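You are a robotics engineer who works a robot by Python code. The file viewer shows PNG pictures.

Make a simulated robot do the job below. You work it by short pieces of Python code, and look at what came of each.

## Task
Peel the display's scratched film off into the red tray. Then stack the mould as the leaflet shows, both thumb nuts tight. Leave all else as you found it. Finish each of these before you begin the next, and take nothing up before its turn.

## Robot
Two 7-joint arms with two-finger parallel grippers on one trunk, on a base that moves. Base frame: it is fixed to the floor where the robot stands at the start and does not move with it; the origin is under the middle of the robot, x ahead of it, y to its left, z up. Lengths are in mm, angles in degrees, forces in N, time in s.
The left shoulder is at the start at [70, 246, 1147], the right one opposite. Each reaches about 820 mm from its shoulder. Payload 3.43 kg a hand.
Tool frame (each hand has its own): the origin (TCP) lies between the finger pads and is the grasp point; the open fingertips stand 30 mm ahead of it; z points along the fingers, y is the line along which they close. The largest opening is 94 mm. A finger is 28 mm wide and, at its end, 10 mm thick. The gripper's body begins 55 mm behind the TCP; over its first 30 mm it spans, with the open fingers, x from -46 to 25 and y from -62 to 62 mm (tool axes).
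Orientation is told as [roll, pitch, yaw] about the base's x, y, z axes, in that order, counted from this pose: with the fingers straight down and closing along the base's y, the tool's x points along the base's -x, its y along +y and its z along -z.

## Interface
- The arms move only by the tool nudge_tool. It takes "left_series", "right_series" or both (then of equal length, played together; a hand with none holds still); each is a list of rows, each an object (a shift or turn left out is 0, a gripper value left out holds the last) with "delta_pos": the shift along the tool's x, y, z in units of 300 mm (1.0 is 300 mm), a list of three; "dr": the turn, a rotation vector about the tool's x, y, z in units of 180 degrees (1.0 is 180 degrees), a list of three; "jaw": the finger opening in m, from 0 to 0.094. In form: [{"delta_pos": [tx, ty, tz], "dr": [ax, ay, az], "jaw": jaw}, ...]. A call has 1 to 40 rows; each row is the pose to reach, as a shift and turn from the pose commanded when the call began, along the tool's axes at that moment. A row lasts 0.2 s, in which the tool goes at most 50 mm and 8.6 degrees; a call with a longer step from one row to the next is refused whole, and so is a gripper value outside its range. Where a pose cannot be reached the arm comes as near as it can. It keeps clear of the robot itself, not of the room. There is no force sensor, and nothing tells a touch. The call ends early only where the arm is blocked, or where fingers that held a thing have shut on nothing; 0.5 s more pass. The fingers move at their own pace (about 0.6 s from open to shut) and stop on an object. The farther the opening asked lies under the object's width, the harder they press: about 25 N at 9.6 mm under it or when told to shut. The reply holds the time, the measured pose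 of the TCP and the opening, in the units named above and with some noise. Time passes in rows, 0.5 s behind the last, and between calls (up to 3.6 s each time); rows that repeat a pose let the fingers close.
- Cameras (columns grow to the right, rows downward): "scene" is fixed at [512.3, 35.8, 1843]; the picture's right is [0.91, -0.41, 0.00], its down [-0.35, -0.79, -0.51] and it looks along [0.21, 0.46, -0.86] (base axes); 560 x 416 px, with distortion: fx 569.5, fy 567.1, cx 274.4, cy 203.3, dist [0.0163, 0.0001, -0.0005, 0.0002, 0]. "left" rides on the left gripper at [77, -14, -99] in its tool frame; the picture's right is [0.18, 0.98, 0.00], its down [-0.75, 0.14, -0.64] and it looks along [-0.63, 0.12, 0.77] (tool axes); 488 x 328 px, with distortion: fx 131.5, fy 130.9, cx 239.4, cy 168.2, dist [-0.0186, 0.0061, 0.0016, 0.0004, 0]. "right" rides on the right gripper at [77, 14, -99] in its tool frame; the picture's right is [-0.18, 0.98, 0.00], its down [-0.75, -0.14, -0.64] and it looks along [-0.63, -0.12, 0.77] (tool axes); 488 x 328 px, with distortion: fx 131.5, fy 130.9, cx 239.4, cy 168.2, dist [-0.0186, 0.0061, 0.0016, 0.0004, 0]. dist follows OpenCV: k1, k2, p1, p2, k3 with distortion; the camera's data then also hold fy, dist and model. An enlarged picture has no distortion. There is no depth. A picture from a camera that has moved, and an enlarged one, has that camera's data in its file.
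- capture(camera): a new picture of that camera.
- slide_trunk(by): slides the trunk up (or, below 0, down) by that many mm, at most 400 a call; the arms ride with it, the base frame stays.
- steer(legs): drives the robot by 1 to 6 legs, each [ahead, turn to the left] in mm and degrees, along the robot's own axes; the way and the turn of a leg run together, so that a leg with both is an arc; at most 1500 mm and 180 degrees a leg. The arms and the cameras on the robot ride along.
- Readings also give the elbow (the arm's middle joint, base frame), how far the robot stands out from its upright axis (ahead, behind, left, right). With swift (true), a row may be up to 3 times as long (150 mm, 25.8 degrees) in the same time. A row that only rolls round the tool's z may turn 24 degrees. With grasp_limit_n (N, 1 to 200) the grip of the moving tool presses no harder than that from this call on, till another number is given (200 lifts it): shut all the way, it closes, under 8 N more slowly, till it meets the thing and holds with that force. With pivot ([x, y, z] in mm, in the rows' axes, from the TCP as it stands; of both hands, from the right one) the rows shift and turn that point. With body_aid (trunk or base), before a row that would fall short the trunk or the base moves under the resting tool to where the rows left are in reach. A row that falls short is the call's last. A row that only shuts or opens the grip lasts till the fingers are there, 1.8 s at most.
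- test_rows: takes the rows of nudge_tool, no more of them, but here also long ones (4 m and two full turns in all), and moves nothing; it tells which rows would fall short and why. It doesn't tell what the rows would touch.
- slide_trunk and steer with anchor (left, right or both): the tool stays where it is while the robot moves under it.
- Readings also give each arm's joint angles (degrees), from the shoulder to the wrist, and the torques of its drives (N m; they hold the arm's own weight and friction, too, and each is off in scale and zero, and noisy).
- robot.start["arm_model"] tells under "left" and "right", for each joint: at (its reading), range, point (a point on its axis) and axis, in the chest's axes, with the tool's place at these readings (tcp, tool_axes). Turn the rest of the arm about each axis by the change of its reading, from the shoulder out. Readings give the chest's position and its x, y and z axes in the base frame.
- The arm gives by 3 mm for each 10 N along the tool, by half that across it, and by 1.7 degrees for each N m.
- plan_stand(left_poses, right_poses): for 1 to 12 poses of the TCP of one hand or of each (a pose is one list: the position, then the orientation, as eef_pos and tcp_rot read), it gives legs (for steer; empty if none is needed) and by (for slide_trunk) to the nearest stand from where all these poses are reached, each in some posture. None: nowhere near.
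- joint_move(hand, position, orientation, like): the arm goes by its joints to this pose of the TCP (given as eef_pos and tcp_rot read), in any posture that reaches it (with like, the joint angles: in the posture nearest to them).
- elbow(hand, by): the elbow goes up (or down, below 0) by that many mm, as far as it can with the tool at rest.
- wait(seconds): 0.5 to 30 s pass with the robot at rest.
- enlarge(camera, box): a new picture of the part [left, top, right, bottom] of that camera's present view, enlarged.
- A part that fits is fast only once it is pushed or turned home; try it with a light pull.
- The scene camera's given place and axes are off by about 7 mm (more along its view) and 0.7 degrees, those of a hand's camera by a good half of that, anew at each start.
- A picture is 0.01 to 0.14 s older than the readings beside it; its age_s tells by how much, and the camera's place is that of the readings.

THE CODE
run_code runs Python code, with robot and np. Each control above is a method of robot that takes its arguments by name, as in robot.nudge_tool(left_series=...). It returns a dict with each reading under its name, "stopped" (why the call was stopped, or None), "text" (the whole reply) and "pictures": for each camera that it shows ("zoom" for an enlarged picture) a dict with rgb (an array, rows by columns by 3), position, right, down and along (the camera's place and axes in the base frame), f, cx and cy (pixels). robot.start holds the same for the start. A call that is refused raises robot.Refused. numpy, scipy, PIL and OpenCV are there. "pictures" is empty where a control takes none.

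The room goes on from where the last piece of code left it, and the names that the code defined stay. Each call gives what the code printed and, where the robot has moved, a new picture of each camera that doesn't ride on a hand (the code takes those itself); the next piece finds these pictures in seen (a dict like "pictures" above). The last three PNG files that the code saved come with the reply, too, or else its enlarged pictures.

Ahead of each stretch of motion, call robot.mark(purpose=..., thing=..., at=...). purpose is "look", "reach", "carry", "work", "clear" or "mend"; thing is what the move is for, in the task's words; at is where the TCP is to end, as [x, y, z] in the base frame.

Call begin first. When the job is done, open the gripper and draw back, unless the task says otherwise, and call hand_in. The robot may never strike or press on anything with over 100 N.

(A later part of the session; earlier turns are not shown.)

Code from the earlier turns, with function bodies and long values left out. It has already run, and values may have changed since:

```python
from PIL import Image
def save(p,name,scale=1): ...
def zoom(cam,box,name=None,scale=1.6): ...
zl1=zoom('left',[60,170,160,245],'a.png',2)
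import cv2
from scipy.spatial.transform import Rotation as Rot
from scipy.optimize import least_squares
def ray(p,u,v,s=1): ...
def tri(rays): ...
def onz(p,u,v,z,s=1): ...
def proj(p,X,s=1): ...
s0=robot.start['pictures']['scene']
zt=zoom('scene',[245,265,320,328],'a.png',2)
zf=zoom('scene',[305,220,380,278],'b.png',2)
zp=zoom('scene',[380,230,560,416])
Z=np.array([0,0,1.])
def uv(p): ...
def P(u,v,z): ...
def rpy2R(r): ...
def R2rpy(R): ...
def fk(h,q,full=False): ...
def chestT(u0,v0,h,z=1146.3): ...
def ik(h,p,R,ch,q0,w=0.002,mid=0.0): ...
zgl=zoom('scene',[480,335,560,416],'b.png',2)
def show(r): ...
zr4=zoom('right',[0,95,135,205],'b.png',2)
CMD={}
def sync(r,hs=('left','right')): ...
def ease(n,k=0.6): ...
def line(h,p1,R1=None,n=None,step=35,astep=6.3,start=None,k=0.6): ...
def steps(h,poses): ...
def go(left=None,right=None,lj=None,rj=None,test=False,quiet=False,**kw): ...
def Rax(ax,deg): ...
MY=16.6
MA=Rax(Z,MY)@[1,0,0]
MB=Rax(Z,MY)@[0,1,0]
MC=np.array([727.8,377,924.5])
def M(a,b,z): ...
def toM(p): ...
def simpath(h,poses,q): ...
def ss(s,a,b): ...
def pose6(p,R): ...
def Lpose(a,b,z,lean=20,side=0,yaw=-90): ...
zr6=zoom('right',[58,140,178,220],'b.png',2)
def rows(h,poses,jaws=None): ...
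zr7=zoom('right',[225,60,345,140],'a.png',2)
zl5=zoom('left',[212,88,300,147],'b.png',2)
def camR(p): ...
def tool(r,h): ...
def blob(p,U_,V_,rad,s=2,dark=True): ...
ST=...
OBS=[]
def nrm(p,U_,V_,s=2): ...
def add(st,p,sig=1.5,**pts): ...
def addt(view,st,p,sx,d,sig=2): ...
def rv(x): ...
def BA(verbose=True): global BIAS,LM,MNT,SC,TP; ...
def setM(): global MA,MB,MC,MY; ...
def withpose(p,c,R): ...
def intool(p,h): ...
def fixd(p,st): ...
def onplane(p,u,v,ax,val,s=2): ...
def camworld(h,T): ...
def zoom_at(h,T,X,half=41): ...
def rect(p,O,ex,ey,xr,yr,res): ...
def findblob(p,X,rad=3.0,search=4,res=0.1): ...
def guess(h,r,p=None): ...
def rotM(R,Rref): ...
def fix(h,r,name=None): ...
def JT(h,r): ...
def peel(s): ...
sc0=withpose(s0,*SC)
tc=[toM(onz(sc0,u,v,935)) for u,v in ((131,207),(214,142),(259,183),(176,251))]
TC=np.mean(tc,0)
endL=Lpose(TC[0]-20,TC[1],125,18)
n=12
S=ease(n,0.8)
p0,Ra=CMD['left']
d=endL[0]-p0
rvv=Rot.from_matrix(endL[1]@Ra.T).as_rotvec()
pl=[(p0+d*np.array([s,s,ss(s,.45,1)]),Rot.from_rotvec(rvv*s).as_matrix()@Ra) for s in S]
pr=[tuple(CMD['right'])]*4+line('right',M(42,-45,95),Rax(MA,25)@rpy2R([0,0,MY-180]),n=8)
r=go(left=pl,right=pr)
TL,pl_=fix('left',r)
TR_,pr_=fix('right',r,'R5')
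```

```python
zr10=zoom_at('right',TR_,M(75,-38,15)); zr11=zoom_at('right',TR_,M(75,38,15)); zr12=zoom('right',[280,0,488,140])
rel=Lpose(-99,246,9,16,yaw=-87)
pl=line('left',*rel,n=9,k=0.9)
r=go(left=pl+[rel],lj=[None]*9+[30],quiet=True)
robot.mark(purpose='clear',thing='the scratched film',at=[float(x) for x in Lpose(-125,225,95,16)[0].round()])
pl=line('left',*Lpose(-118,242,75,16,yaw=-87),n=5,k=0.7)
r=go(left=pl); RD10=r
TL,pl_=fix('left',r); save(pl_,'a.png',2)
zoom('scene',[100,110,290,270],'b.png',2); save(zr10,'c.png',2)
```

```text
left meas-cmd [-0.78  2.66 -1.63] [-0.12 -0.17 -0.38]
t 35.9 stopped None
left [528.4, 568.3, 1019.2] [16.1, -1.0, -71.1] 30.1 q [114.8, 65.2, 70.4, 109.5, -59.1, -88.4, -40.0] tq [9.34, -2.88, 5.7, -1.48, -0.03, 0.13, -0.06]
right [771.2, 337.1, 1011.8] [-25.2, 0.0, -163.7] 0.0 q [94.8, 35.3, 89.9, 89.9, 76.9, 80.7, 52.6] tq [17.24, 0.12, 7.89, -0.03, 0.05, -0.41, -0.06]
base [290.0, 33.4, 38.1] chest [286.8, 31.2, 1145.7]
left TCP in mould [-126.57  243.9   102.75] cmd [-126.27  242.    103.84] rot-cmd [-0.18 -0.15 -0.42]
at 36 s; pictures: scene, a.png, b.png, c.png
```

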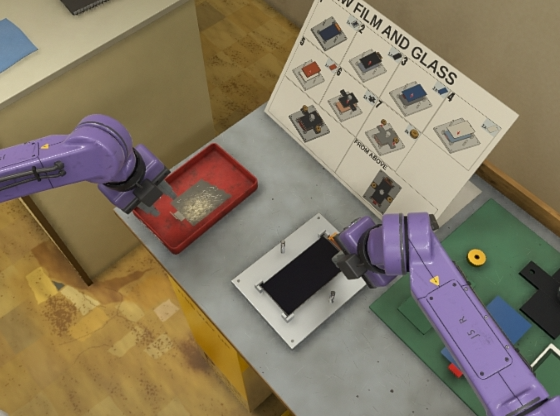

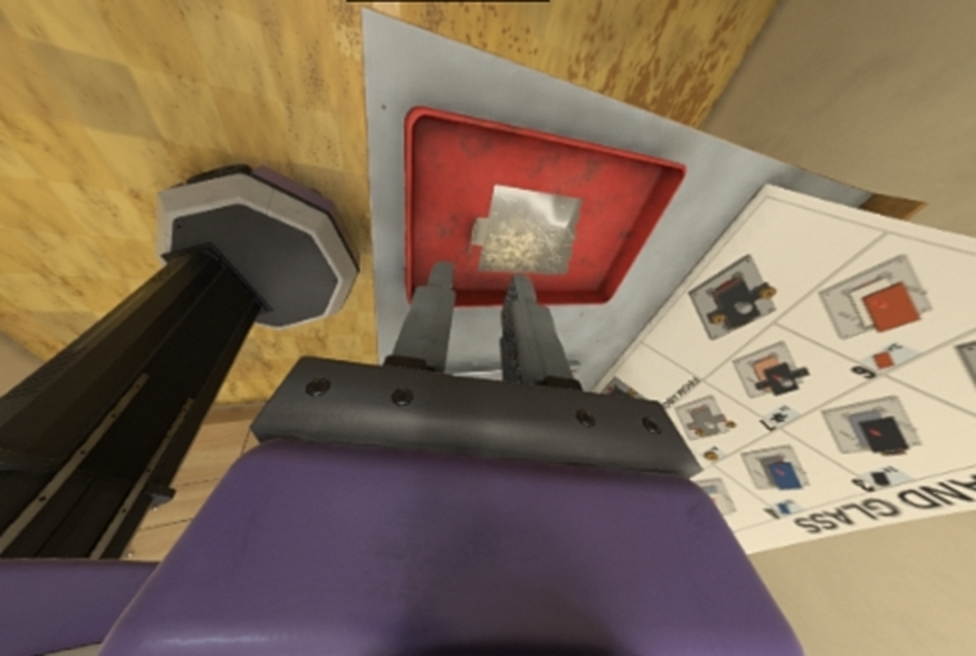

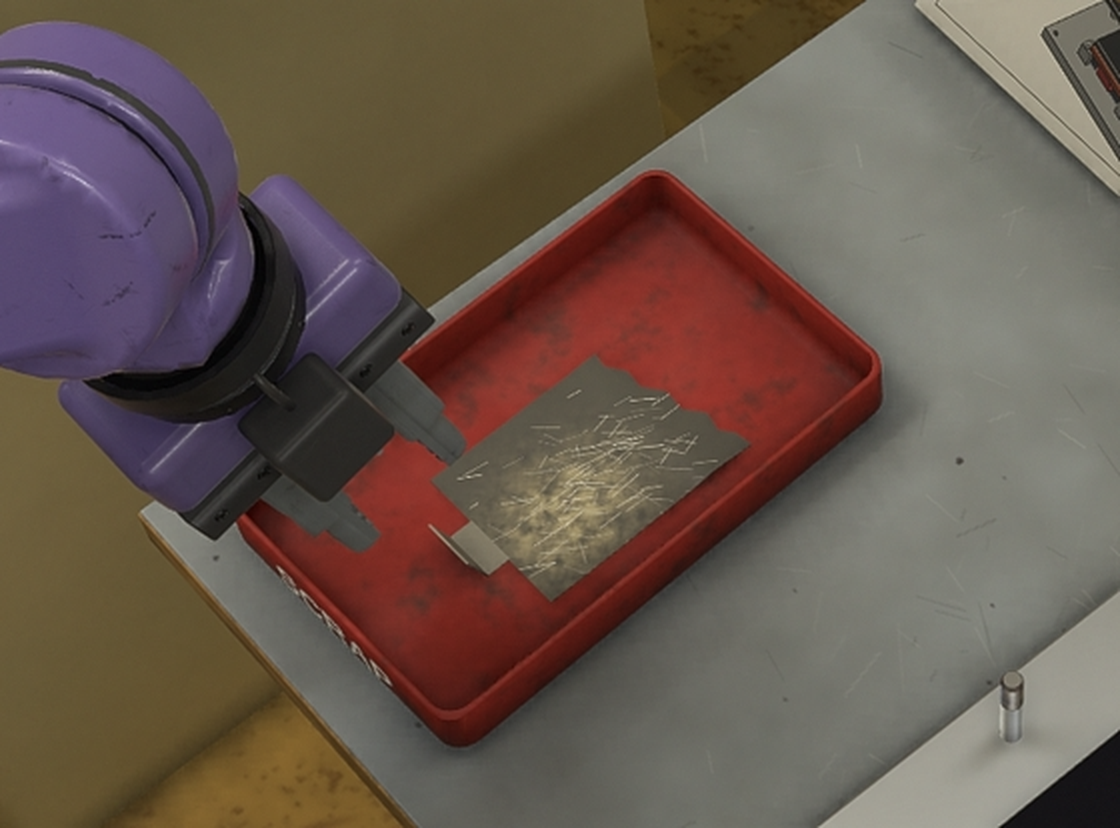

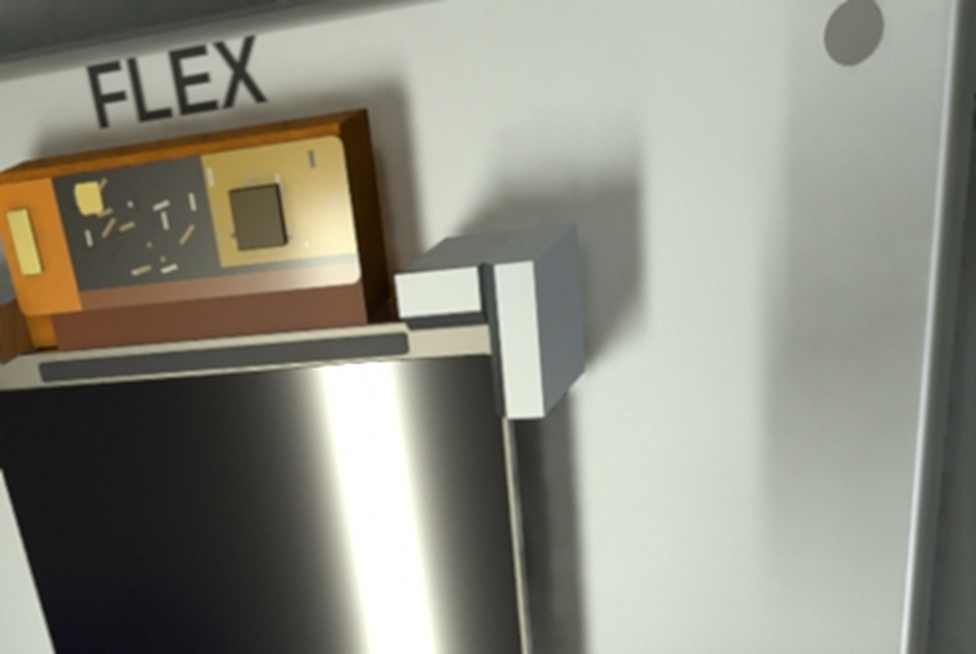

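```python
add('S',zp,sig=2,bNL=(560,543),bFL=(812,291),bFR=(962,424),bNR=(710,689),gNL=(792,782),gFL=(1046,504),n1=(720,119),hL=(964,184))
add('R1',zr4,sig=2,bNR=(373,199),bNL=(560,274),bFL=(571,452),bFR=(415,401),gNR=(13,40),gNL=(256,143),gFL=(322,364),gFR=(130,295),n1=(692,534),n2=(69,370),hL=(553,520),hR=(288,432))
add('R2',zr6,sig=2,gNR=(454,184),gNL=(638,209),gFL=(727,436),gFR=(575,416),bNR=(738,231),bNL=(907,255),n2=(547,507),hR=(711,519),oNR=(131,149),oNL=(328,176),oFR=(313,391))
add('L0',zl1,sig=3,oNR=(288,392),oNL=(420,386),oFR=(502,528),gNR=(506,373))
add('R3',zr7,sig=2,q1=(482,343),q2=(507,343),q3=(503,445),q4=(479,443),e1=(420,340),e4=(420,368),e2=(472,341))
add('R5',zr10,sig=2,q1=(495,264),q2=(532,261),q3=(543,416),q4=(507,417),e1=(396,274),e4=(400,316),e2=(478,266))
add('S',zf,sig=2,q1=(755,563),q2=(777,587),q3=(689,659),q4=(667,636),e1=(691,502),e4=(667,524),e2=(743,552))
add('L3',zl5,sig=2,w1=(331,59),w2=(437,73),w3=(432,109),w4=(326,95),x1=(311,186),x2=(338,188))
add('S',zt,sig=2,w1=(192,253),w3=(299,204),w4=(213,276),x1=(267,333),x2=(291,314))
OBS[:]=[o for o in OBS if not(o[0] in('L4','R4'))]; ST.pop('L4');ST.pop('R4')
BA(); setM(); print(MY,MC)
for n in LM: print(n,toM(LM[n]),end='; ')
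print(toM(onz(fixd(zr4,'R1'),380,509,945,2)))
zs5=zoom('scene',[245,265,320,328],'a.png',2); save(zr11,'b.png',2)
```

```text
cost 54.47412878560673 261
mount [[-2.79  0.67 -1.48 -0.3  -0.04 -0.21]
 [ 0.91 -1.42  0.44  0.01 -0.43 -0.46]] sd [0.26 0.16 0.95 0.07 0.07 0.07 0.27 0.16 0.96 0.06 0.06 0.06]
scene [-2.13  2.   -7.22 -0.33 -0.04  0.25] bias [[-0.17  1.51 -0.2 ]
 [ 0.41 -0.61  0.1 ]
 [ 0.02  0.59  0.25]
 [-0.35 -1.36 -0.33]] g [  0.44  -0.41   1.39 -14.95]
R0 true-read [ 0.04 -0.78 -0.19  0.05 -0.01 -0.05] true-camplace [0.31 1.4  0.94]
R1 true-read [-0.2  -0.43  0.27 -0.03 -0.03  0.  ] true-camplace [0.99 1.29 0.03]
R2 true-read [-0.07 -0.42 -0.79 -0.06  0.04 -0.01] true-camplace [0.35 1.28 0.62]
R3 true-read [ 0.33 -1.01 -1.4   0.07 -0.1   0.03] true-camplace [ 0.26  2.19 -0.46]
L0 true-read [ 0.2  -1.98  0.07 -0.02 -0.07 -0.02] true-camplace [-0.12  1.11  0.26]
L2 true-read [-1.42 -1.56  0.45 -0.03  0.01 -0.05] true-camplace [-0.23  0.59 -0.02]
L3 true-read [ 1.58 -0.7   1.28  0.03 -0.01  0.01] true-camplace [-0.35  0.44 -0.61]
L5 true-read [ 0.22 -1.93 -1.08  0.03  0.06  0.03] true-camplace [-1.09  0.45 -0.06]
R5 true-read [-0.19 -0.44  0.7   0.02  0.04 -0.03] true-camplace [-0.04  0.96  0.52]
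[('S', 't3', np.float64(1.8)), ('S', 'pLt', np.float64(1.5)), ('R0', 'sNL', np.float64(1.5)), ('S', 'e4', np.float64(1.3)), ('R0', 't5', np.float64(1.3)), ('S', 't1', np.float64(1.3)), ('S', 'sFL', np.float64(1.2)), ('R3', 'k2', np.float64(1.1))]
[ 0.3  0.2  0.1 -0.4 -0.2  0.2 -0.3  0.1 -0.3  0.  -0.3  0.2 -0.1 -0.1  0.2 -0.2  0.2  0.4  0.3  0.   0.5 -0.3 -0.1 -0.   0.2 -0.3  0.2 -0.4 -0.4 -0.1 -0.1
  0.4 -0.1  0.5]
16.426725343624213 [719.02 369.33 916.81]
bFL [ 221.55 -239.49   -0.92]; bFR [ 220.68 -308.67    1.54]; bNL [  74.4  -240.09   -1.38]; bNR [  74.41 -309.04   -0.06]; e1 [ 81.64 -27.43  14.68]; e2 [ 81.66 -36.48  14.53]; e4 [ 77.47 -27.39  14.58]; gFL [ 219.27 -347.18    1.13]; gFR [ 217.99 -417.9     2.03]; gNL [  71.08 -348.11   -0.57]; gNR [  68.18 -415.76    2.95]; hL [ 301.9  -250.66   -0.15]; hR [ 301.04 -374.92    0.1 ]; k1 [ 9.06 21.1  10.71]; k2 [14.18  3.63 10.72]; k3 [ 19.07 -13.04  10.73]; mat [  45.23 -108.96  -12.4 ]; n1 [ 246.57 -170.81    8.69]; n2 [ 293.08 -450.67    9.47]; oFR [ 216.39 -531.07    7.9 ]; oNL [  71.36 -462.09    5.77]; oNR [  72.02 -533.36    5.76]; pLt [ 0.34 61.71 40.29]; pRt [ -0.2  -61.68  40.3 ]; q1 [ 81.67 -38.46  14.82]; q2 [ 81.58 -42.33  14.42]; q3 [ 66.55 -42.35  14.59]; q4 [ 66.65 -38.39  14.81]; rest [  77.45 -143.81   -6.23]; sFL [94.94 70.    0.  ]; sFR [ 94.9  -69.99  -0.  ]; sNL [-94.93  69.94   0.  ]; sNR [-94.91 -69.95  -0.01]; t1 [-74.09  10.84  10.87]; t2 [-74.11 -11.14  11.06]; t3 [-83.68  10.97  10.88]; t4 [-83.71 -10.97  10.57]; t5 [-89.55  10.9   26.88]; t6 [-89.58 -11.02  26.81]; v1 [ 4.26 27.78 10.75]; v2 [ 8.25 12.05 10.74]; v3 [13.2  -5.99 10.78]; v4 [ 17.28 -22.26  10.76]; w1 [-81.51  42.16  14.46]; w3 [-66.55  38.17  15.08]; w4 [-81.39  38.    14.39]; x1 [-81.41  27.17  15.09]; x2 [-77.33  27.22  14.78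]; [ 298.12 -310.62   28.19]
at 36 s; pictures: a.png, b.png
```

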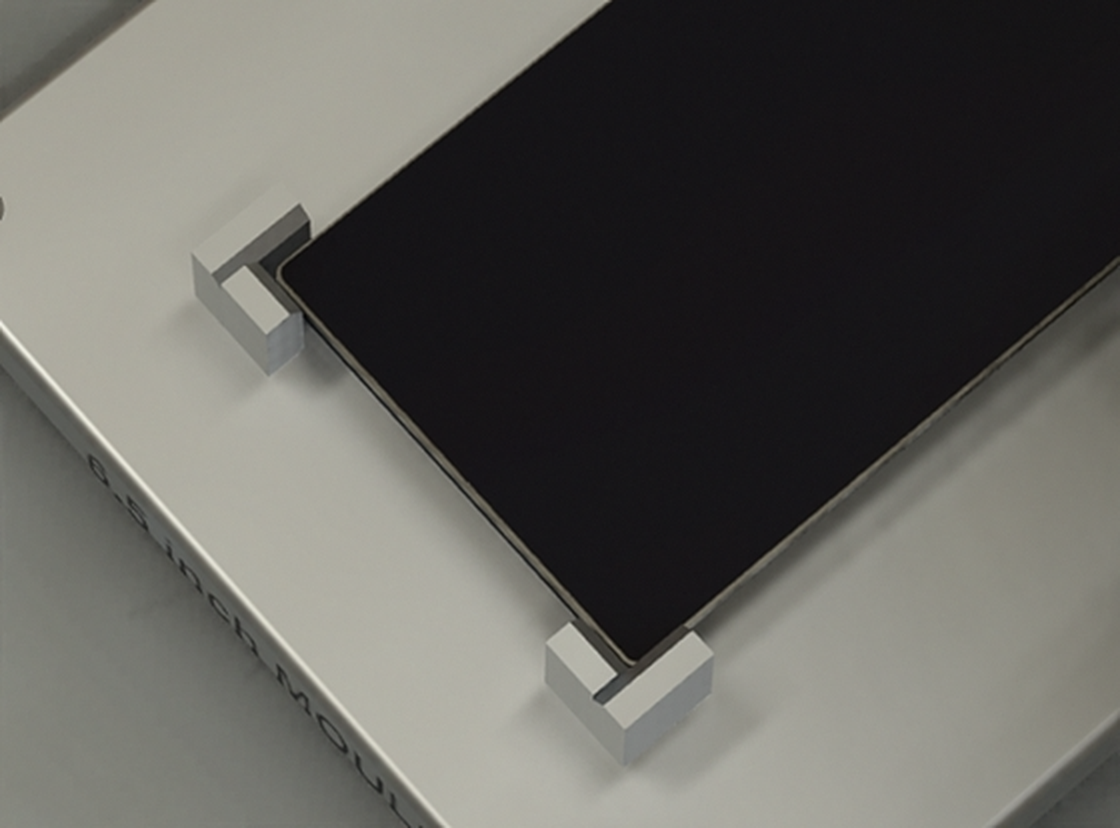

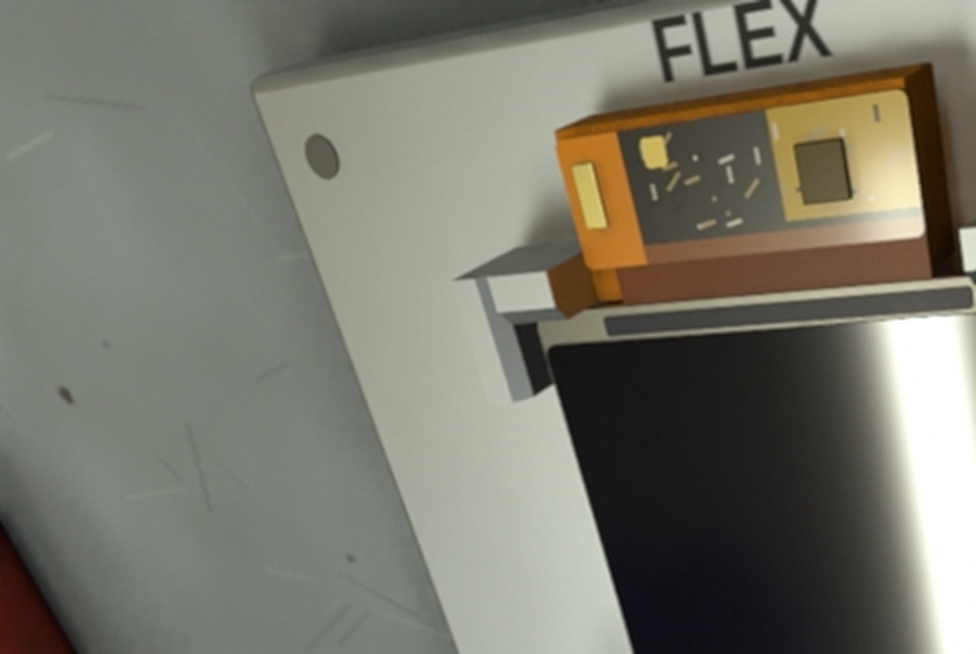

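```python
def RD(yaw=0): return rpy2R([0,0,MY-180+yaw])
def ml(p): return [float(x) for x in np.round(p)]
CMD['right']=list(TP['R5'])
robot.mark(purpose='reach',thing='the new blue film',at=ml(M(147.8,-274.3,24)))
pr=line('right',M(147.8,-274.3,70),RD(),n=10,k=0.8)
go(right=pr+[(M(147.8,-274.3,24),RD()),(M(147.8,-274.3,95),RD()),(M(0,0,95),RD()),(M(0,0,35),RD()),(M(0,0,95),RD()),(M(144,-498,95),RD()),(M(144,-498,25),RD())],test=True)
r=go(right=pr,rj=84); RD11=r
TR_,pr_=fix('right',r,'R6'); save(pr_,'a.png',2)
zr13=zoom_at('right',TR_,[M(225,-235,0),M(225,-313,0),M(60,-240,0),M(60,-310,15)]); save(zr13,'b.png',2)
zr14=zoom('right',[100,0,400,130],'c.png',2)
```

```text
every row is in reach
right meas-cmd [-0.25  1.08  0.39] [-0.07 -0.12  0.07]
t 38.4 stopped None
left [528.7, 568.3, 1019.1] [16.2, -1.1, -71.1] 30.1 q [114.8, 65.1, 70.4, 109.4, -59.0, -88.4, -40.0] tq [9.12, -2.6, 5.85, -1.38, -0.08, 0.2, -0.04]
right [938.1, 149.1, 987.2] [0.1, 0.1, -163.5] 83.9 q [106.7, 48.1, 70.3, 78.9, 70.0, 103.1, 18.0] tq [17.48, -2.29, 7.18, -1.35, -0.19, -0.08, 0.07]
base [290.0, 33.4, 38.1] chest [286.9, 31.1, 1145.7]
right fix ['sFL', 'sFR'] [-0.24 -0.61  0.37  0.04  0.02  0.  ] cost 0.6
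right TCP in mould [ 147.64 -274.03   70.03] cmd [ 147.8 -274.3   70. ] rot-cmd [-0.1  -0.07 -0.05]
at 38 s; pictures: scene, a.png, b.png, c.png
```

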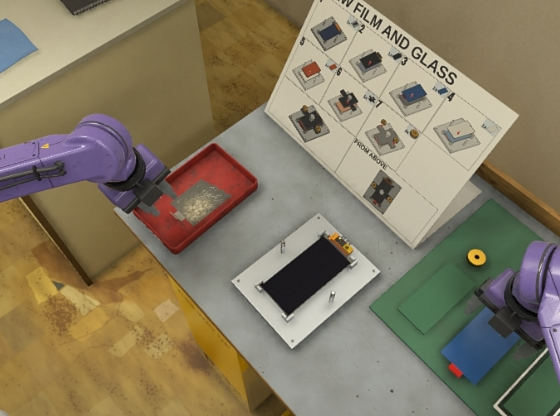

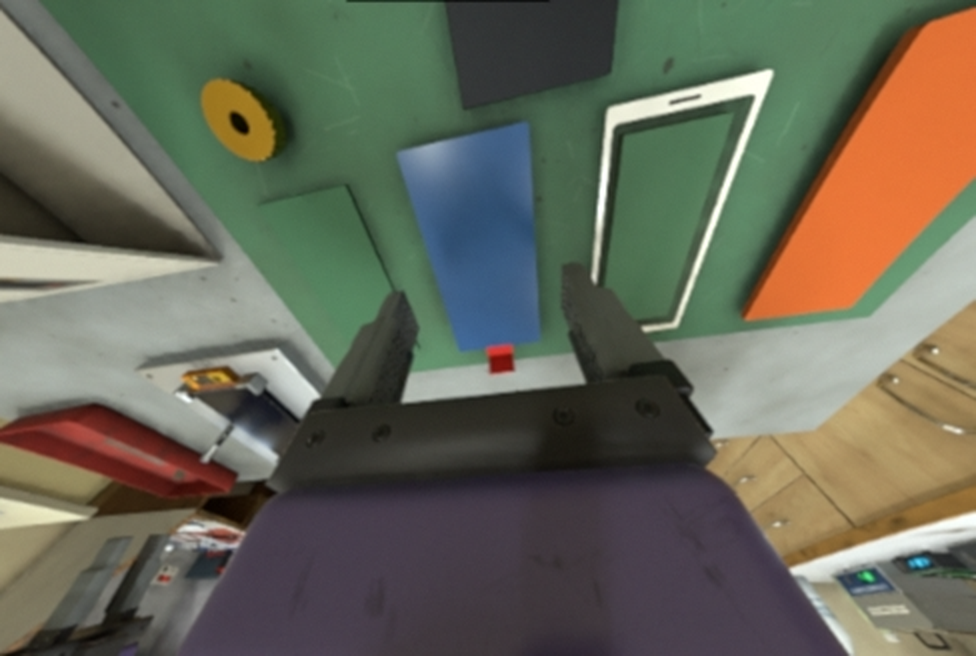

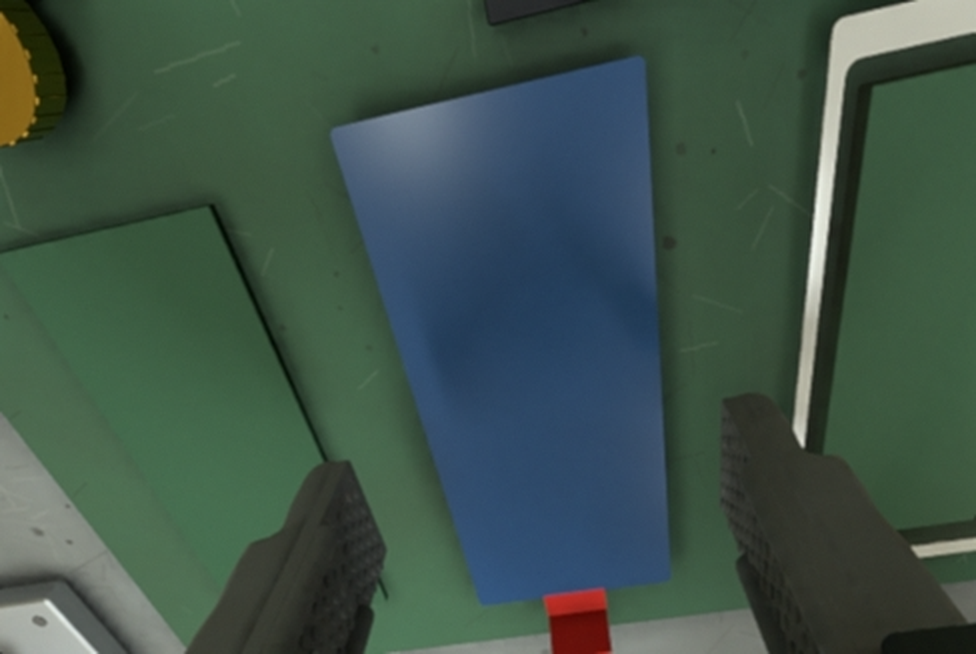

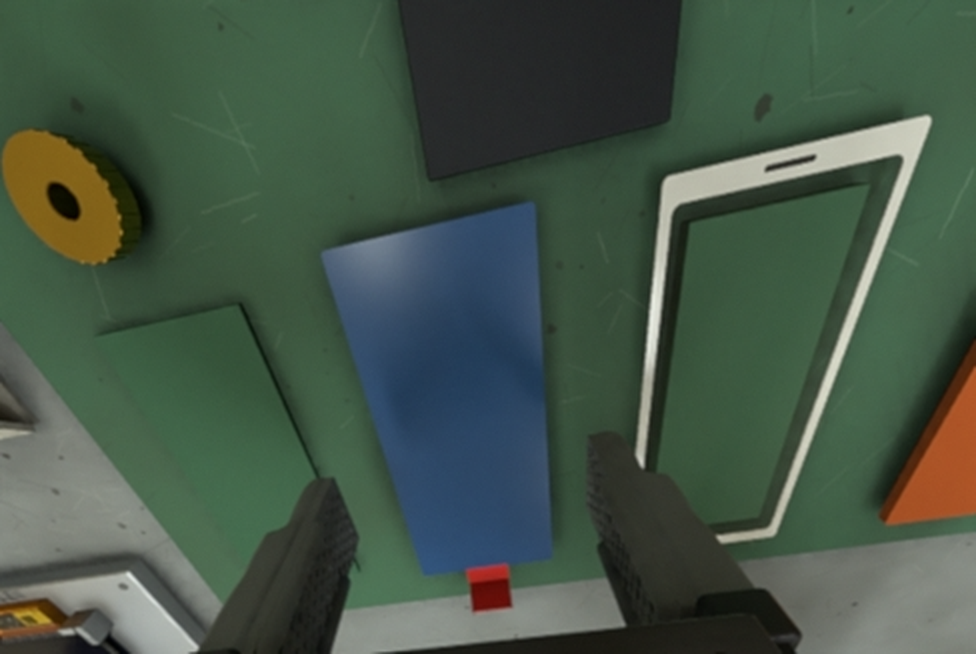

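```python
from scipy.ndimage import map_coordinates
zr15=zoom('right',[290,0,488,175],'a.png',2)
add('R6',zr13,sig=2,bFL=(331,130),bFR=(645,55),bNL=(482,605),bNR=(671,581))
add('R6',zr14,sig=2,n1=(64,201),gFL=(661,177),gFR=(933,114),gNR=(775,537))
BA(False); setM()
def edgepts(p,pts,nrmv,search=2.0,feat=None,thr=10):
    # pts: world points on the edge, nrmv: outward normals -> found world points (or nan)
    ts=np.arange(-search,search+1e-6,0.05); out=[]; im=cv2.GaussianBlur(p['rgb'].astype(np.float32),(0,0),0.6); H,W=im.shape[:2]
    for X,nv in zip(pts,nrmv):
        w=proj(p,X+ts[:,None]*nv)
        if w.min()<1 or w[:,0].max()>W-2 or w[:,1].max()>H-2: out.append([np.nan]*3); continue
        c=np.stack([map_coordinates(im[...,k],[w[:,1],w[:,0]],order=1) for k in range(3)],1)
        g=np.clip(-np.gradient(c@feat),0,None) if feat is not None else np.linalg.norm(np.gradient(c,axis=0),axis=1)
        i=g.argmax(); lo=i; hi=i
        while lo>0 and g[lo-1]>0.3*g[i]: lo-=1
        while hi<len(g)-1 and g[hi+1]>0.3*g[i]: hi+=1
        if g[lo:hi+1].sum()<thr or lo==0 or hi==len(g)-1: out.append([np.nan]*3); continue
        out.append(X+nv*(g[lo:hi+1]@ts[lo:hi+1]/g[lo:hi+1].sum()))
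    return np.array(out)
def fitrect(views,x0,feat,sig=(5,5,3,2,2,2,.01,.01),frame=None,searches=(3.5,2),thr=12,sides=(0,1,2,3)):
    # x: a,b,yaw,z,L,W,roll,pitch in frame (origin, axes)
    O,F=frame if frame is not None else (MC,np.array([MA,MB,Z]).T)
    x0=np.r_[x0,0,0][:8].astype(float); x=x0.copy()
    def geo(x): R=F@Rot.from_euler('xyz',[x[6],x[7],x[2]],degrees=True).as_matrix(); return O+F@[x[0],x[1],x[3]],R
    N=np.array([[1,0,0],[-1,0,0],[0,1,0],[0,-1,0.]])
    for se in searches:
        c,R=geo(x); os_,ds,ks,ws,cnt=[],[],[],[],[]
        for p in views:
            cn=[]
            for k in sides:
                t=np.linspace(-.44,.44,14 if k<2 else 24)
                loc=np.stack([np.full_like(t,N[k,0]*x[4]/2),t*x[5],0*t],1) if k<2 else np.stack([t*x[4],np.full_like(t,N[k,1]*x[5]/2),0*t],1)
                E=edgepts(p,c+loc@R.T,[R@N[k]]*len(t),se,feat,thr); E=E[~np.isnan(E[:,0])]; cn.append(len(E))
                for e in E: os_.append(p['position']); ds.append(e-p['position']); ks.append(k); ws.append(min(8,p['f']/np.linalg.norm(ds[-1])*2))
            cnt.append(cn)
        os_,ds,ks,ws=map(np.array,(os_,ds,ks,ws))
        def res(x):
            c,R=geo(x); o=(os_-c)@R; d=ds@R; q=o-d*(o[:,2]/d[:,2])[:,None]
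            return (q*N[ks]).sum(1)-np.where(ks<2,x[4],x[5])/2
        s=least_squares(lambda x:np.r_[res(x)*ws,(x-x0)/np.array(sig)],x,loss='soft_l1')
        s=least_squares(lambda x:np.r_[np.sign(res(x))*np.sqrt(np.log1p((res(x)*ws)**2)),(x-x0)/np.array(sig)],s.x); x=s.x
    print(x,'n',cnt,'med',np.median(abs(res(x))).round(3))
    return x
FB=np.array([0,-.5,1.]); FW=np.array([.6,.1,.3]); FO=np.array([1,-.5,-.5])
xb=fitrect([fixd(zr13,'R6'),fixd(zp,'S'),fixd(zr4,'R1')],[147.8,-274.3,0,-.5,147,69],FB)
xg=fitrect([fixd(zr15,'R6'),fixd(zgl,'S'),fixd(zr4,'R1'),fixd(zr6,'R2')],[145,-383,0,0,149,71],FW,thr=40)
xo=fitrect([fixd(zr15,'R6'),fixd(zr6,'R2')],[145,-498,0,5,148,70],FO)
for n in ('n1','n2','hL','hR','bFL','bFR','bNL','bNR','gFL','gFR','gNR'): print(n,toM(LM[n]))
print(toM(TP['R6'][0]),rotM(TP['R6'][1],RD()))
```

```text
[ 147.4  -274.34    0.03    0.31  148.07   70.16   -0.     -0.  ] n [[14, 0, 23, 24], [8, 11, 24, 24], [0, 0, 15, 2]] med 0.061
[ 145.07 -383.28    0.07    0.45  150.29   71.75   -0.     -0.  ] n [[14, 3, 16, 24], [6, 3, 24, 4], [0, 2, 24, 21], [0, 5, 19, 17]] med 0.22
[ 146.95 -498.72   -0.14    5.5   148.16   70.82   -0.     -0.  ] n [[4, 0, 16, 8], [0, 0, 0, 0]] med 0.02
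n1 [ 246.91 -171.28    7.6 ]
n2 [ 294.01 -451.35    8.89]
hL [ 301.99 -250.72   -0.33]
hR [ 301.79 -375.36   -0.38]
bFL [ 220.99 -239.59   -0.69]
bFR [ 221.13 -309.2     0.94]
bNL [  73.76 -239.86   -0.62]
bNR [  74.15 -309.06    0.21]
gFL [ 219.69 -347.08    0.76]
gFR [ 219.54 -418.81    0.87]
gNR [  70.42 -418.27    1.05]
[ 147.7  -274.02   70.47] [-0.11 -0.08 -0.07]
at 38 s; pictures: a.png
```

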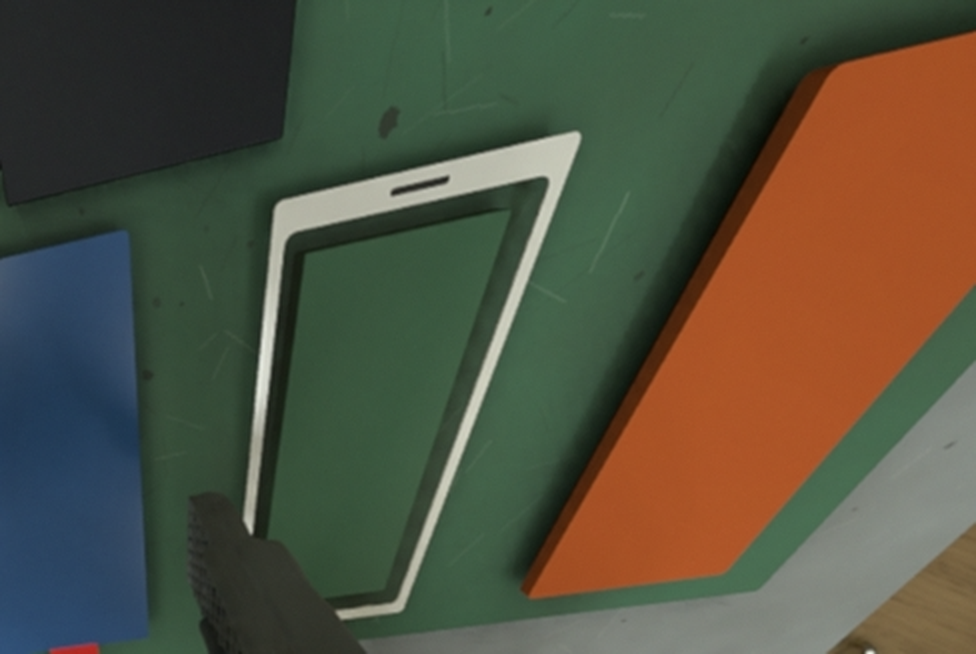

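```python
CMD['right']=list(TP['R6'])
g=(M(147.4,-274.34,24),RD())
pr=line('right',*g,n=5,k=0.9)
r=go(right=pr+[g],rj=[None]*5+[0],grasp_limit_n=8); RD12=r
TR_,pr_=fix('right',r); save(pr_,'a.png',2)
def held(T,x0,feat,name=None,thr=12,sig=(5,5,3,3,.05,.05,2,2)):
    # fit in a frame that rides with the tool: a = tool x, b = -tool y, z = -tool z
    I=(np.zeros(3),np.eye(3)); zz=-x0[3]
    z1=zoom_at('right',I,[[80,-42,zz],[80,42,zz],[25,0,zz]]); z2=zoom_at('right',I,[[30,-42,zz],[30,42,zz],[-70,0,zz]])
    if name: Image.fromarray(np.vstack([z1['rgb'],z2['rgb']])).resize((732,981),Image.LANCZOS).save(name)
    return fitrect([intool(z1,'right'),intool(z2,'right')],x0,feat,sig,frame=(np.zeros(3),np.diag([1.,-1,-1])),thr=thr,sides=(0,2,3))
hb=held(TR_,[0,0,0,-23.7,148.05,70.1],FB,'b.png')
```

```text
right meas-cmd [ 1.5   1.24 -0.18] [-0.16 -0.15  0.04]
t 41.1 stopped None
left [528.7, 568.2, 1019.1] [16.2, -1.1, -71.1] 30.1 q [114.8, 65.1, 70.4, 109.4, -59.0, -88.4, -40.0] tq [9.06, -2.38, 5.81, -1.25, -0.08, 0.21, -0.07]
right [939.6, 149.4, 940.2] [0.2, 0.1, -163.5] 69.7 q [101.6, 48.1, 70.3, 79.0, 70.2, 97.0, 21.1] tq [16.8, -1.9, 7.65, -1.36, -0.04, -0.13, -0.03]
base [290.0, 33.4, 38.1] chest [286.9, 31.1, 1145.7]
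right fix ['sFL', 'sFR'] [-0.3  -0.62  0.43  0.01  0.01 -0.03] cost 0.7
right TCP in mould [ 148.44 -274.22   24.24] cmd [ 147.4  -274.34   24.  ] rot-cmd [-0.2  -0.06 -0.02]
[ -0.8    0.07   0.08 -23.7  148.05  70.1    0.2    0.04] n [[14, 7, 9], [0, 17, 15]] med 0.015
at 41 s; pictures: scene, a.png, b.png
```

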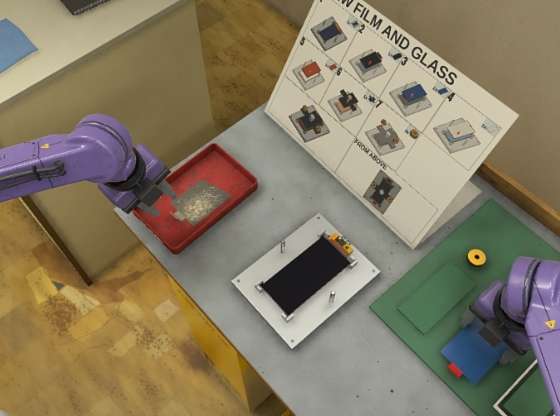

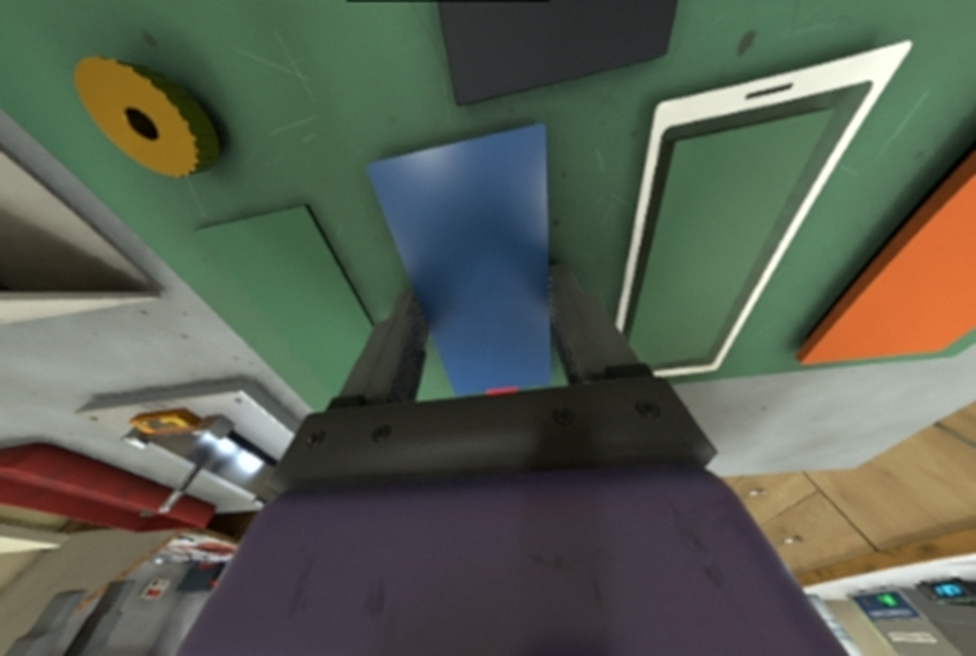

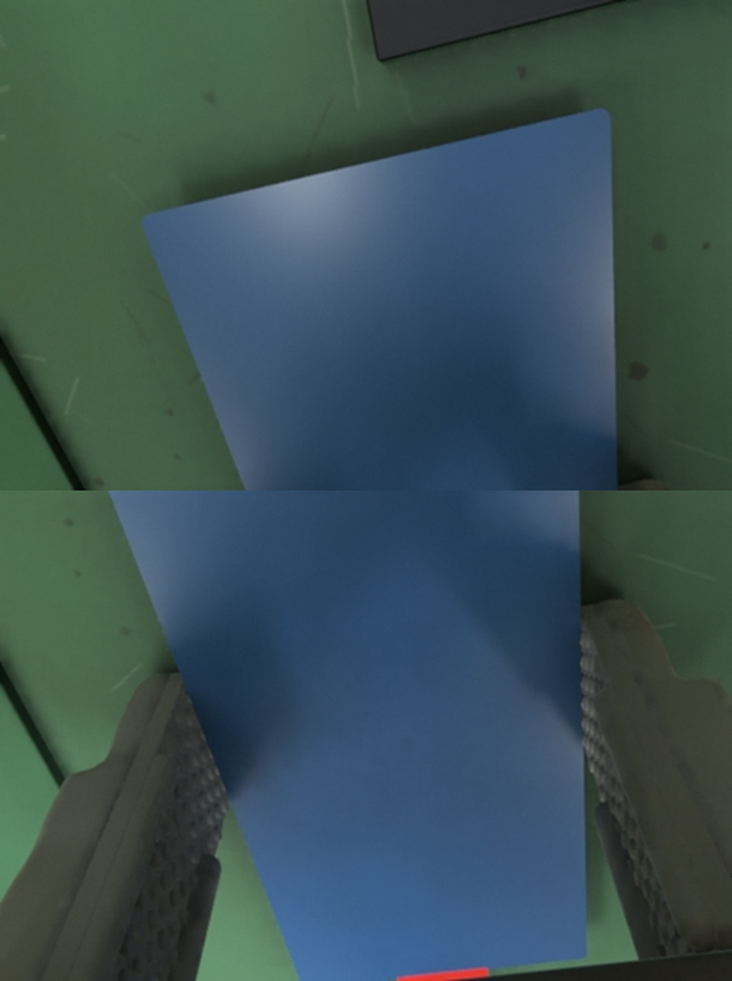

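```python
def arch(h,p1,R1,ztop,n,r0_=35,r1_=25,k=0.8,start=None):
    p0,Ra=start if start is not None else CMD[h]; zt_=MC[2]+ztop
    A=np.r_[p0[:2],zt_]; B=np.r_[p1[:2],zt_]; d=(B-A)/np.linalg.norm(B-A); t=np.linspace(0,1,40)[:,None]; L=np.linalg.norm(B-A)
    ra=min(r0_,zt_-p0[2]); rb=min(r1_,zt_-p1[2])
    bz=lambda a,b,c:(1-t)**2*a+2*t*(1-t)*b+t*t*c
    pts=np.vstack([p0,bz(A-Z*ra,A,A+d*min(70,L*.5)),bz(B-d*min(45,L*.45),B,B-Z*rb),p1])
    cs=np.r_[0,np.cumsum(np.linalg.norm(np.diff(pts,axis=0),axis=1)+1e-9)]; rvv=Rot.from_matrix(R1@Ra.T).as_rotvec()
    return [(np.array([np.interp(s*cs[-1],cs,pts[:,i]) for i in range(3)]),Rot.from_rotvec(rvv*s).as_matrix()@Ra) for s in ease(n,k)]
robot.mark(purpose='carry',thing='the new blue film, onto the display in the mould',at=ml(M(0.8,0,35)))
pr=arch('right',M(0.8,0,47),RD(),95,17,k=0.9); print(steps('right',pr)); print(np.array([toM(p) for p,_ in pr[-7:]]))
r=go(right=pr); RD13=r
TR_,pr_=fix('right',r,'R7'); save(pr_,'a.png',2)
hb=held(TR_,[-.8,0,0,-23.7,148.05,70.1],FB,'b.png')
def partpose(T,x):
    F=np.diag([1.,-1,-1]); c=T[0]+T[1]@F@[x[0],x[1],x[3]]; R=T[1]@F@Rot.from_euler('xyz',[x[6],x[7],x[2]],degrees=True).as_matrix()
    return toM(c),rotM(R,np.array([MA,MB,Z]).T)
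print(partpose(TR_,hb))
zz=zoom('scene',[240,240,350,330],'c.png',2)
```

```text
(np.float64(34.07066198597828), np.float64(0.0))
[[ 39.08 -71.64  95.  ]
 [ 24.89 -45.08  95.  ]
 [ 12.2  -21.33  93.21]
 [  2.74  -3.63  82.82]
 [  0.8    0.    65.48]
 [  0.8    0.    52.94]
 [  0.8    0.    47.  ]]
right meas-cmd [ 0.71  0.97 -0.28] [-0.16 -0.15  0.04]
t 45.0 stopped None
left [528.6, 568.3, 1019.1] [16.2, -1.1, -71.1] 30.1 q [114.8, 65.1, 70.4, 109.4, -59.0, -88.5, -40.0] tq [9.21, -2.06, 5.83, -1.56, -0.1, 0.21, -0.08]
right [720.5, 370.7, 963.1] [0.2, 0.1, -163.5] 69.6 q [98.7, 11.1, 78.8, 72.0, 69.8, 101.1, 50.0] tq [17.68, 0.68, 6.82, -1.08, -0.13, -0.19, -0.08]
base [290.0, 33.4, 38.1] chest [286.9, 29.6, 1146.5]
right fix ['sFL', 'sFR'] [ 0.14 -0.48  0.72  0.   -0.01 -0.07] cost 1.0
right TCP in mould [ 1.94 -0.42 47.13] cmd [ 0.8  0.  47. ] rot-cmd [-0.16 -0.08 -0.05]
[ -0.75   0.07   0.08 -23.97 148.05  70.1   -0.15  -0.45] n [[14, 0, 0], [0, 6, 7]] med 0.073
(array([ 1.22, -0.42, 23.17]), array([-0.31, -0.53,  0.04]))
at 45 s; pictures: scene, a.png, b.png, c.png
```

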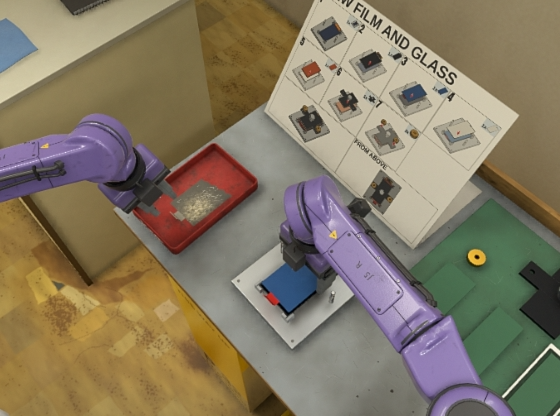

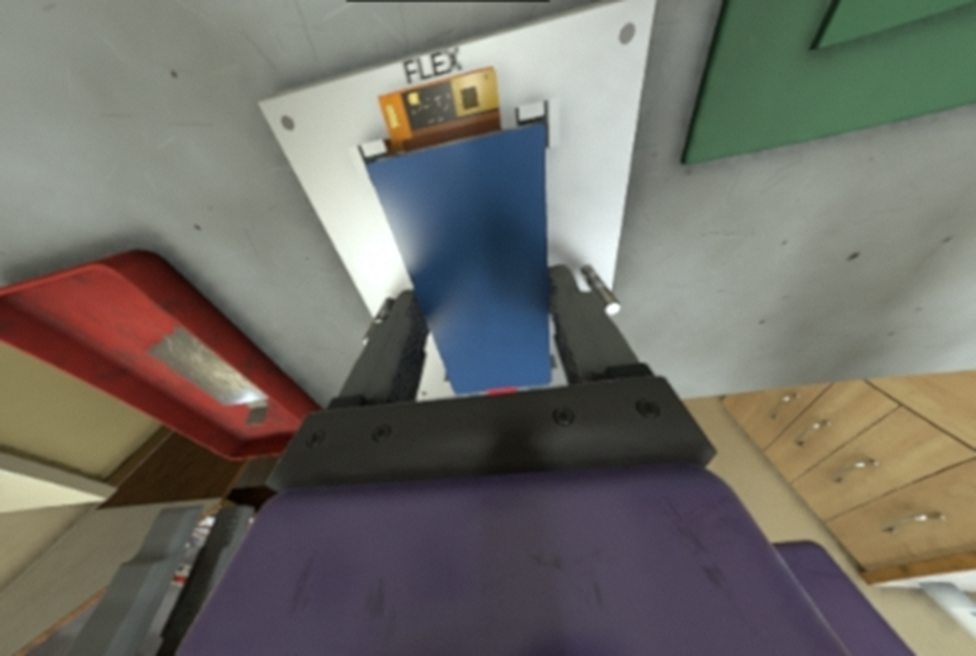

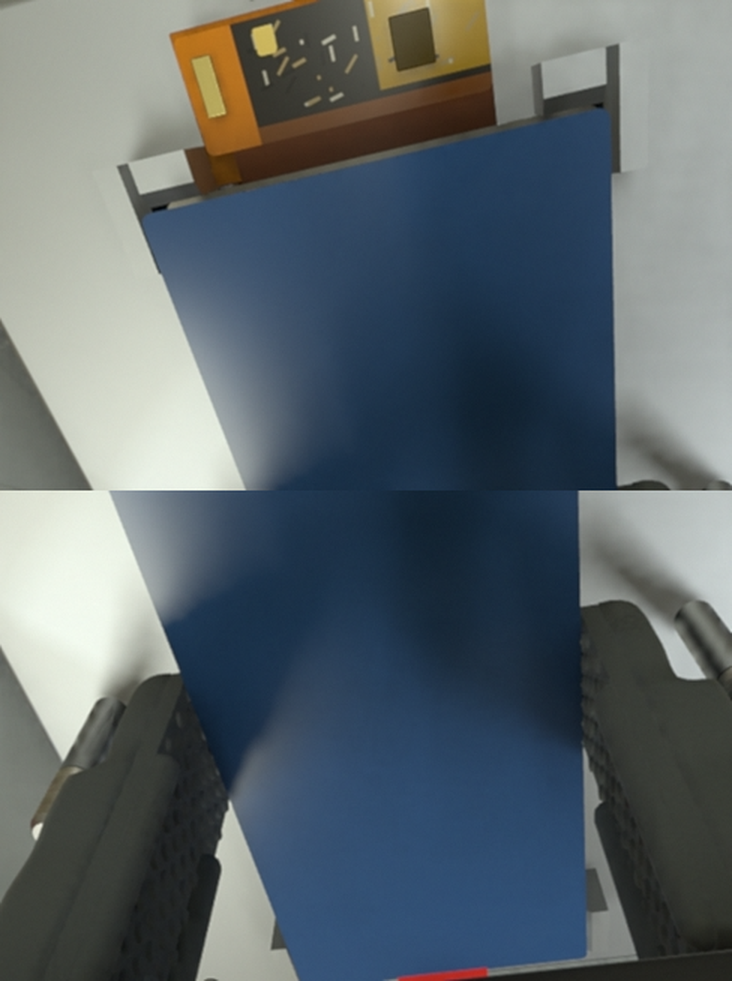

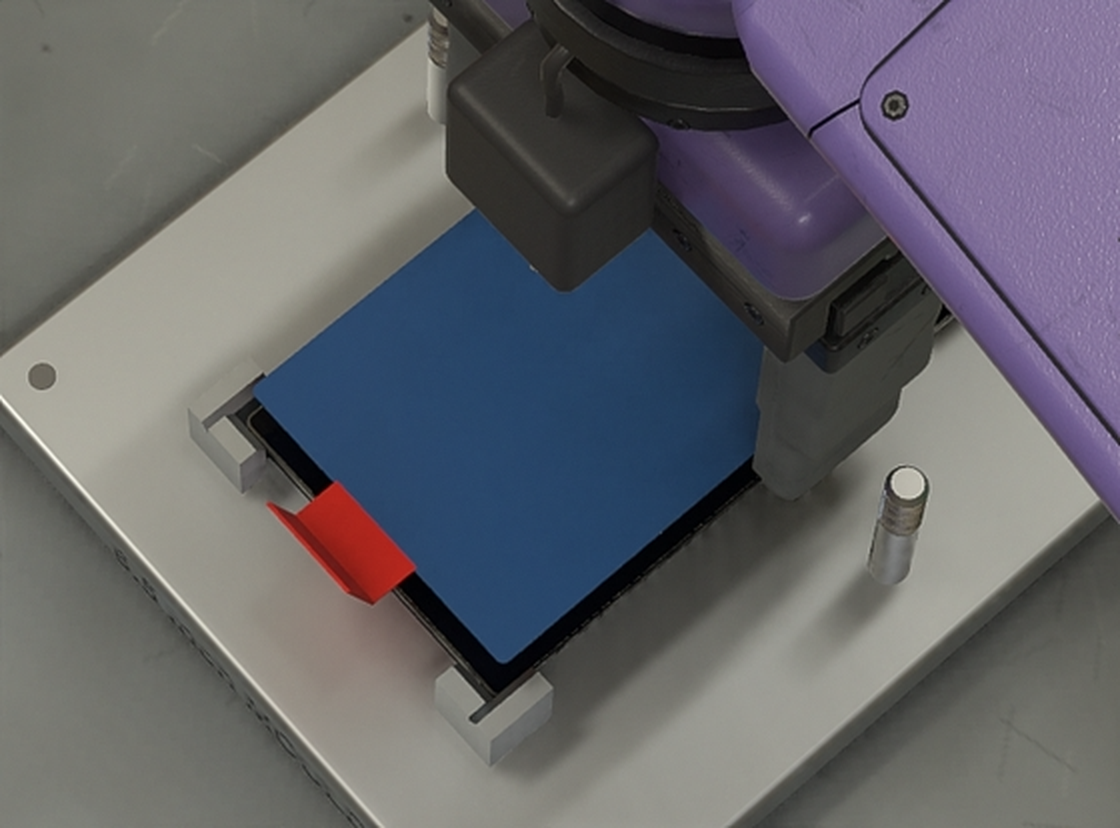

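```python
q=fixd(zs5,'S'); print([toM(onz(q,u,v,MC[2]+10.2,2)) for u,v in ((450,124),(850,476),(450,470))])
CMD['right']=list(TR_)
g=(M(0.75,0,40.4),RD())
r=go(right=[(M(0.9,0,44),RD()),(M(.75,0,41.5),RD()),g,g],rj=[None]*3+[80]); RD14=r
TR_,pr_=fix('right',r); save(pr_,'a.png',2)
hb=held(TR_,[-.8,0,0,-29.2,148.05,70.1],np.array([-1,0,1.]),'b.png'); print(partpose(TR_,hb))
zz=zoom('scene',[240,240,350,330],'c.png',2)
```

```text
[array([-43.17,  35.27,  10.2 ]), array([-36.33, -35.19,  10.2 ]), array([-74.53,  -0.92,  10.2 ])]
right meas-cmd [-0.74  1.58 -0.98] [-0.08  0.29 -0.06]
t 45.9 stopped None
left [528.6, 568.4, 1019.1] [16.2, -1.1, -71.1] 30.1 q [114.8, 65.1, 70.4, 109.4, -59.0, -88.5, -40.0] tq [9.19, -2.48, 5.85, -1.25, -0.12, 0.22, -0.07]
right [719.0, 371.3, 955.8] [0.0, -0.3, -163.6] 79.6 q [97.9, 11.1, 78.9, 72.2, 69.8, 100.3, 50.6] tq [17.97, 0.93, 7.06, -1.12, 0.03, -0.2, -0.08]
base [290.0, 33.4, 38.1] chest [286.8, 29.7, 1146.5]
right fix ['sFL'] [ 0.21  0.08  0.04  0.   -0.   -0.  ] cost 0.0
right TCP in mould [ 0.37  1.25 39.42] cmd [ 0.75 -0.   40.4 ] rot-cmd [ 0.03  0.29 -0.01]
[ -0.67  -0.3    0.07 -28.98 148.05  70.1    0.09  -0.14] n [[14, 7, 9], [0, 21, 18]] med 0.031
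(array([-0.44,  0.97, 10.45]), array([0.13, 0.15, 0.05]))
at 46 s; pictures: scene, a.png, b.png, c.png
```

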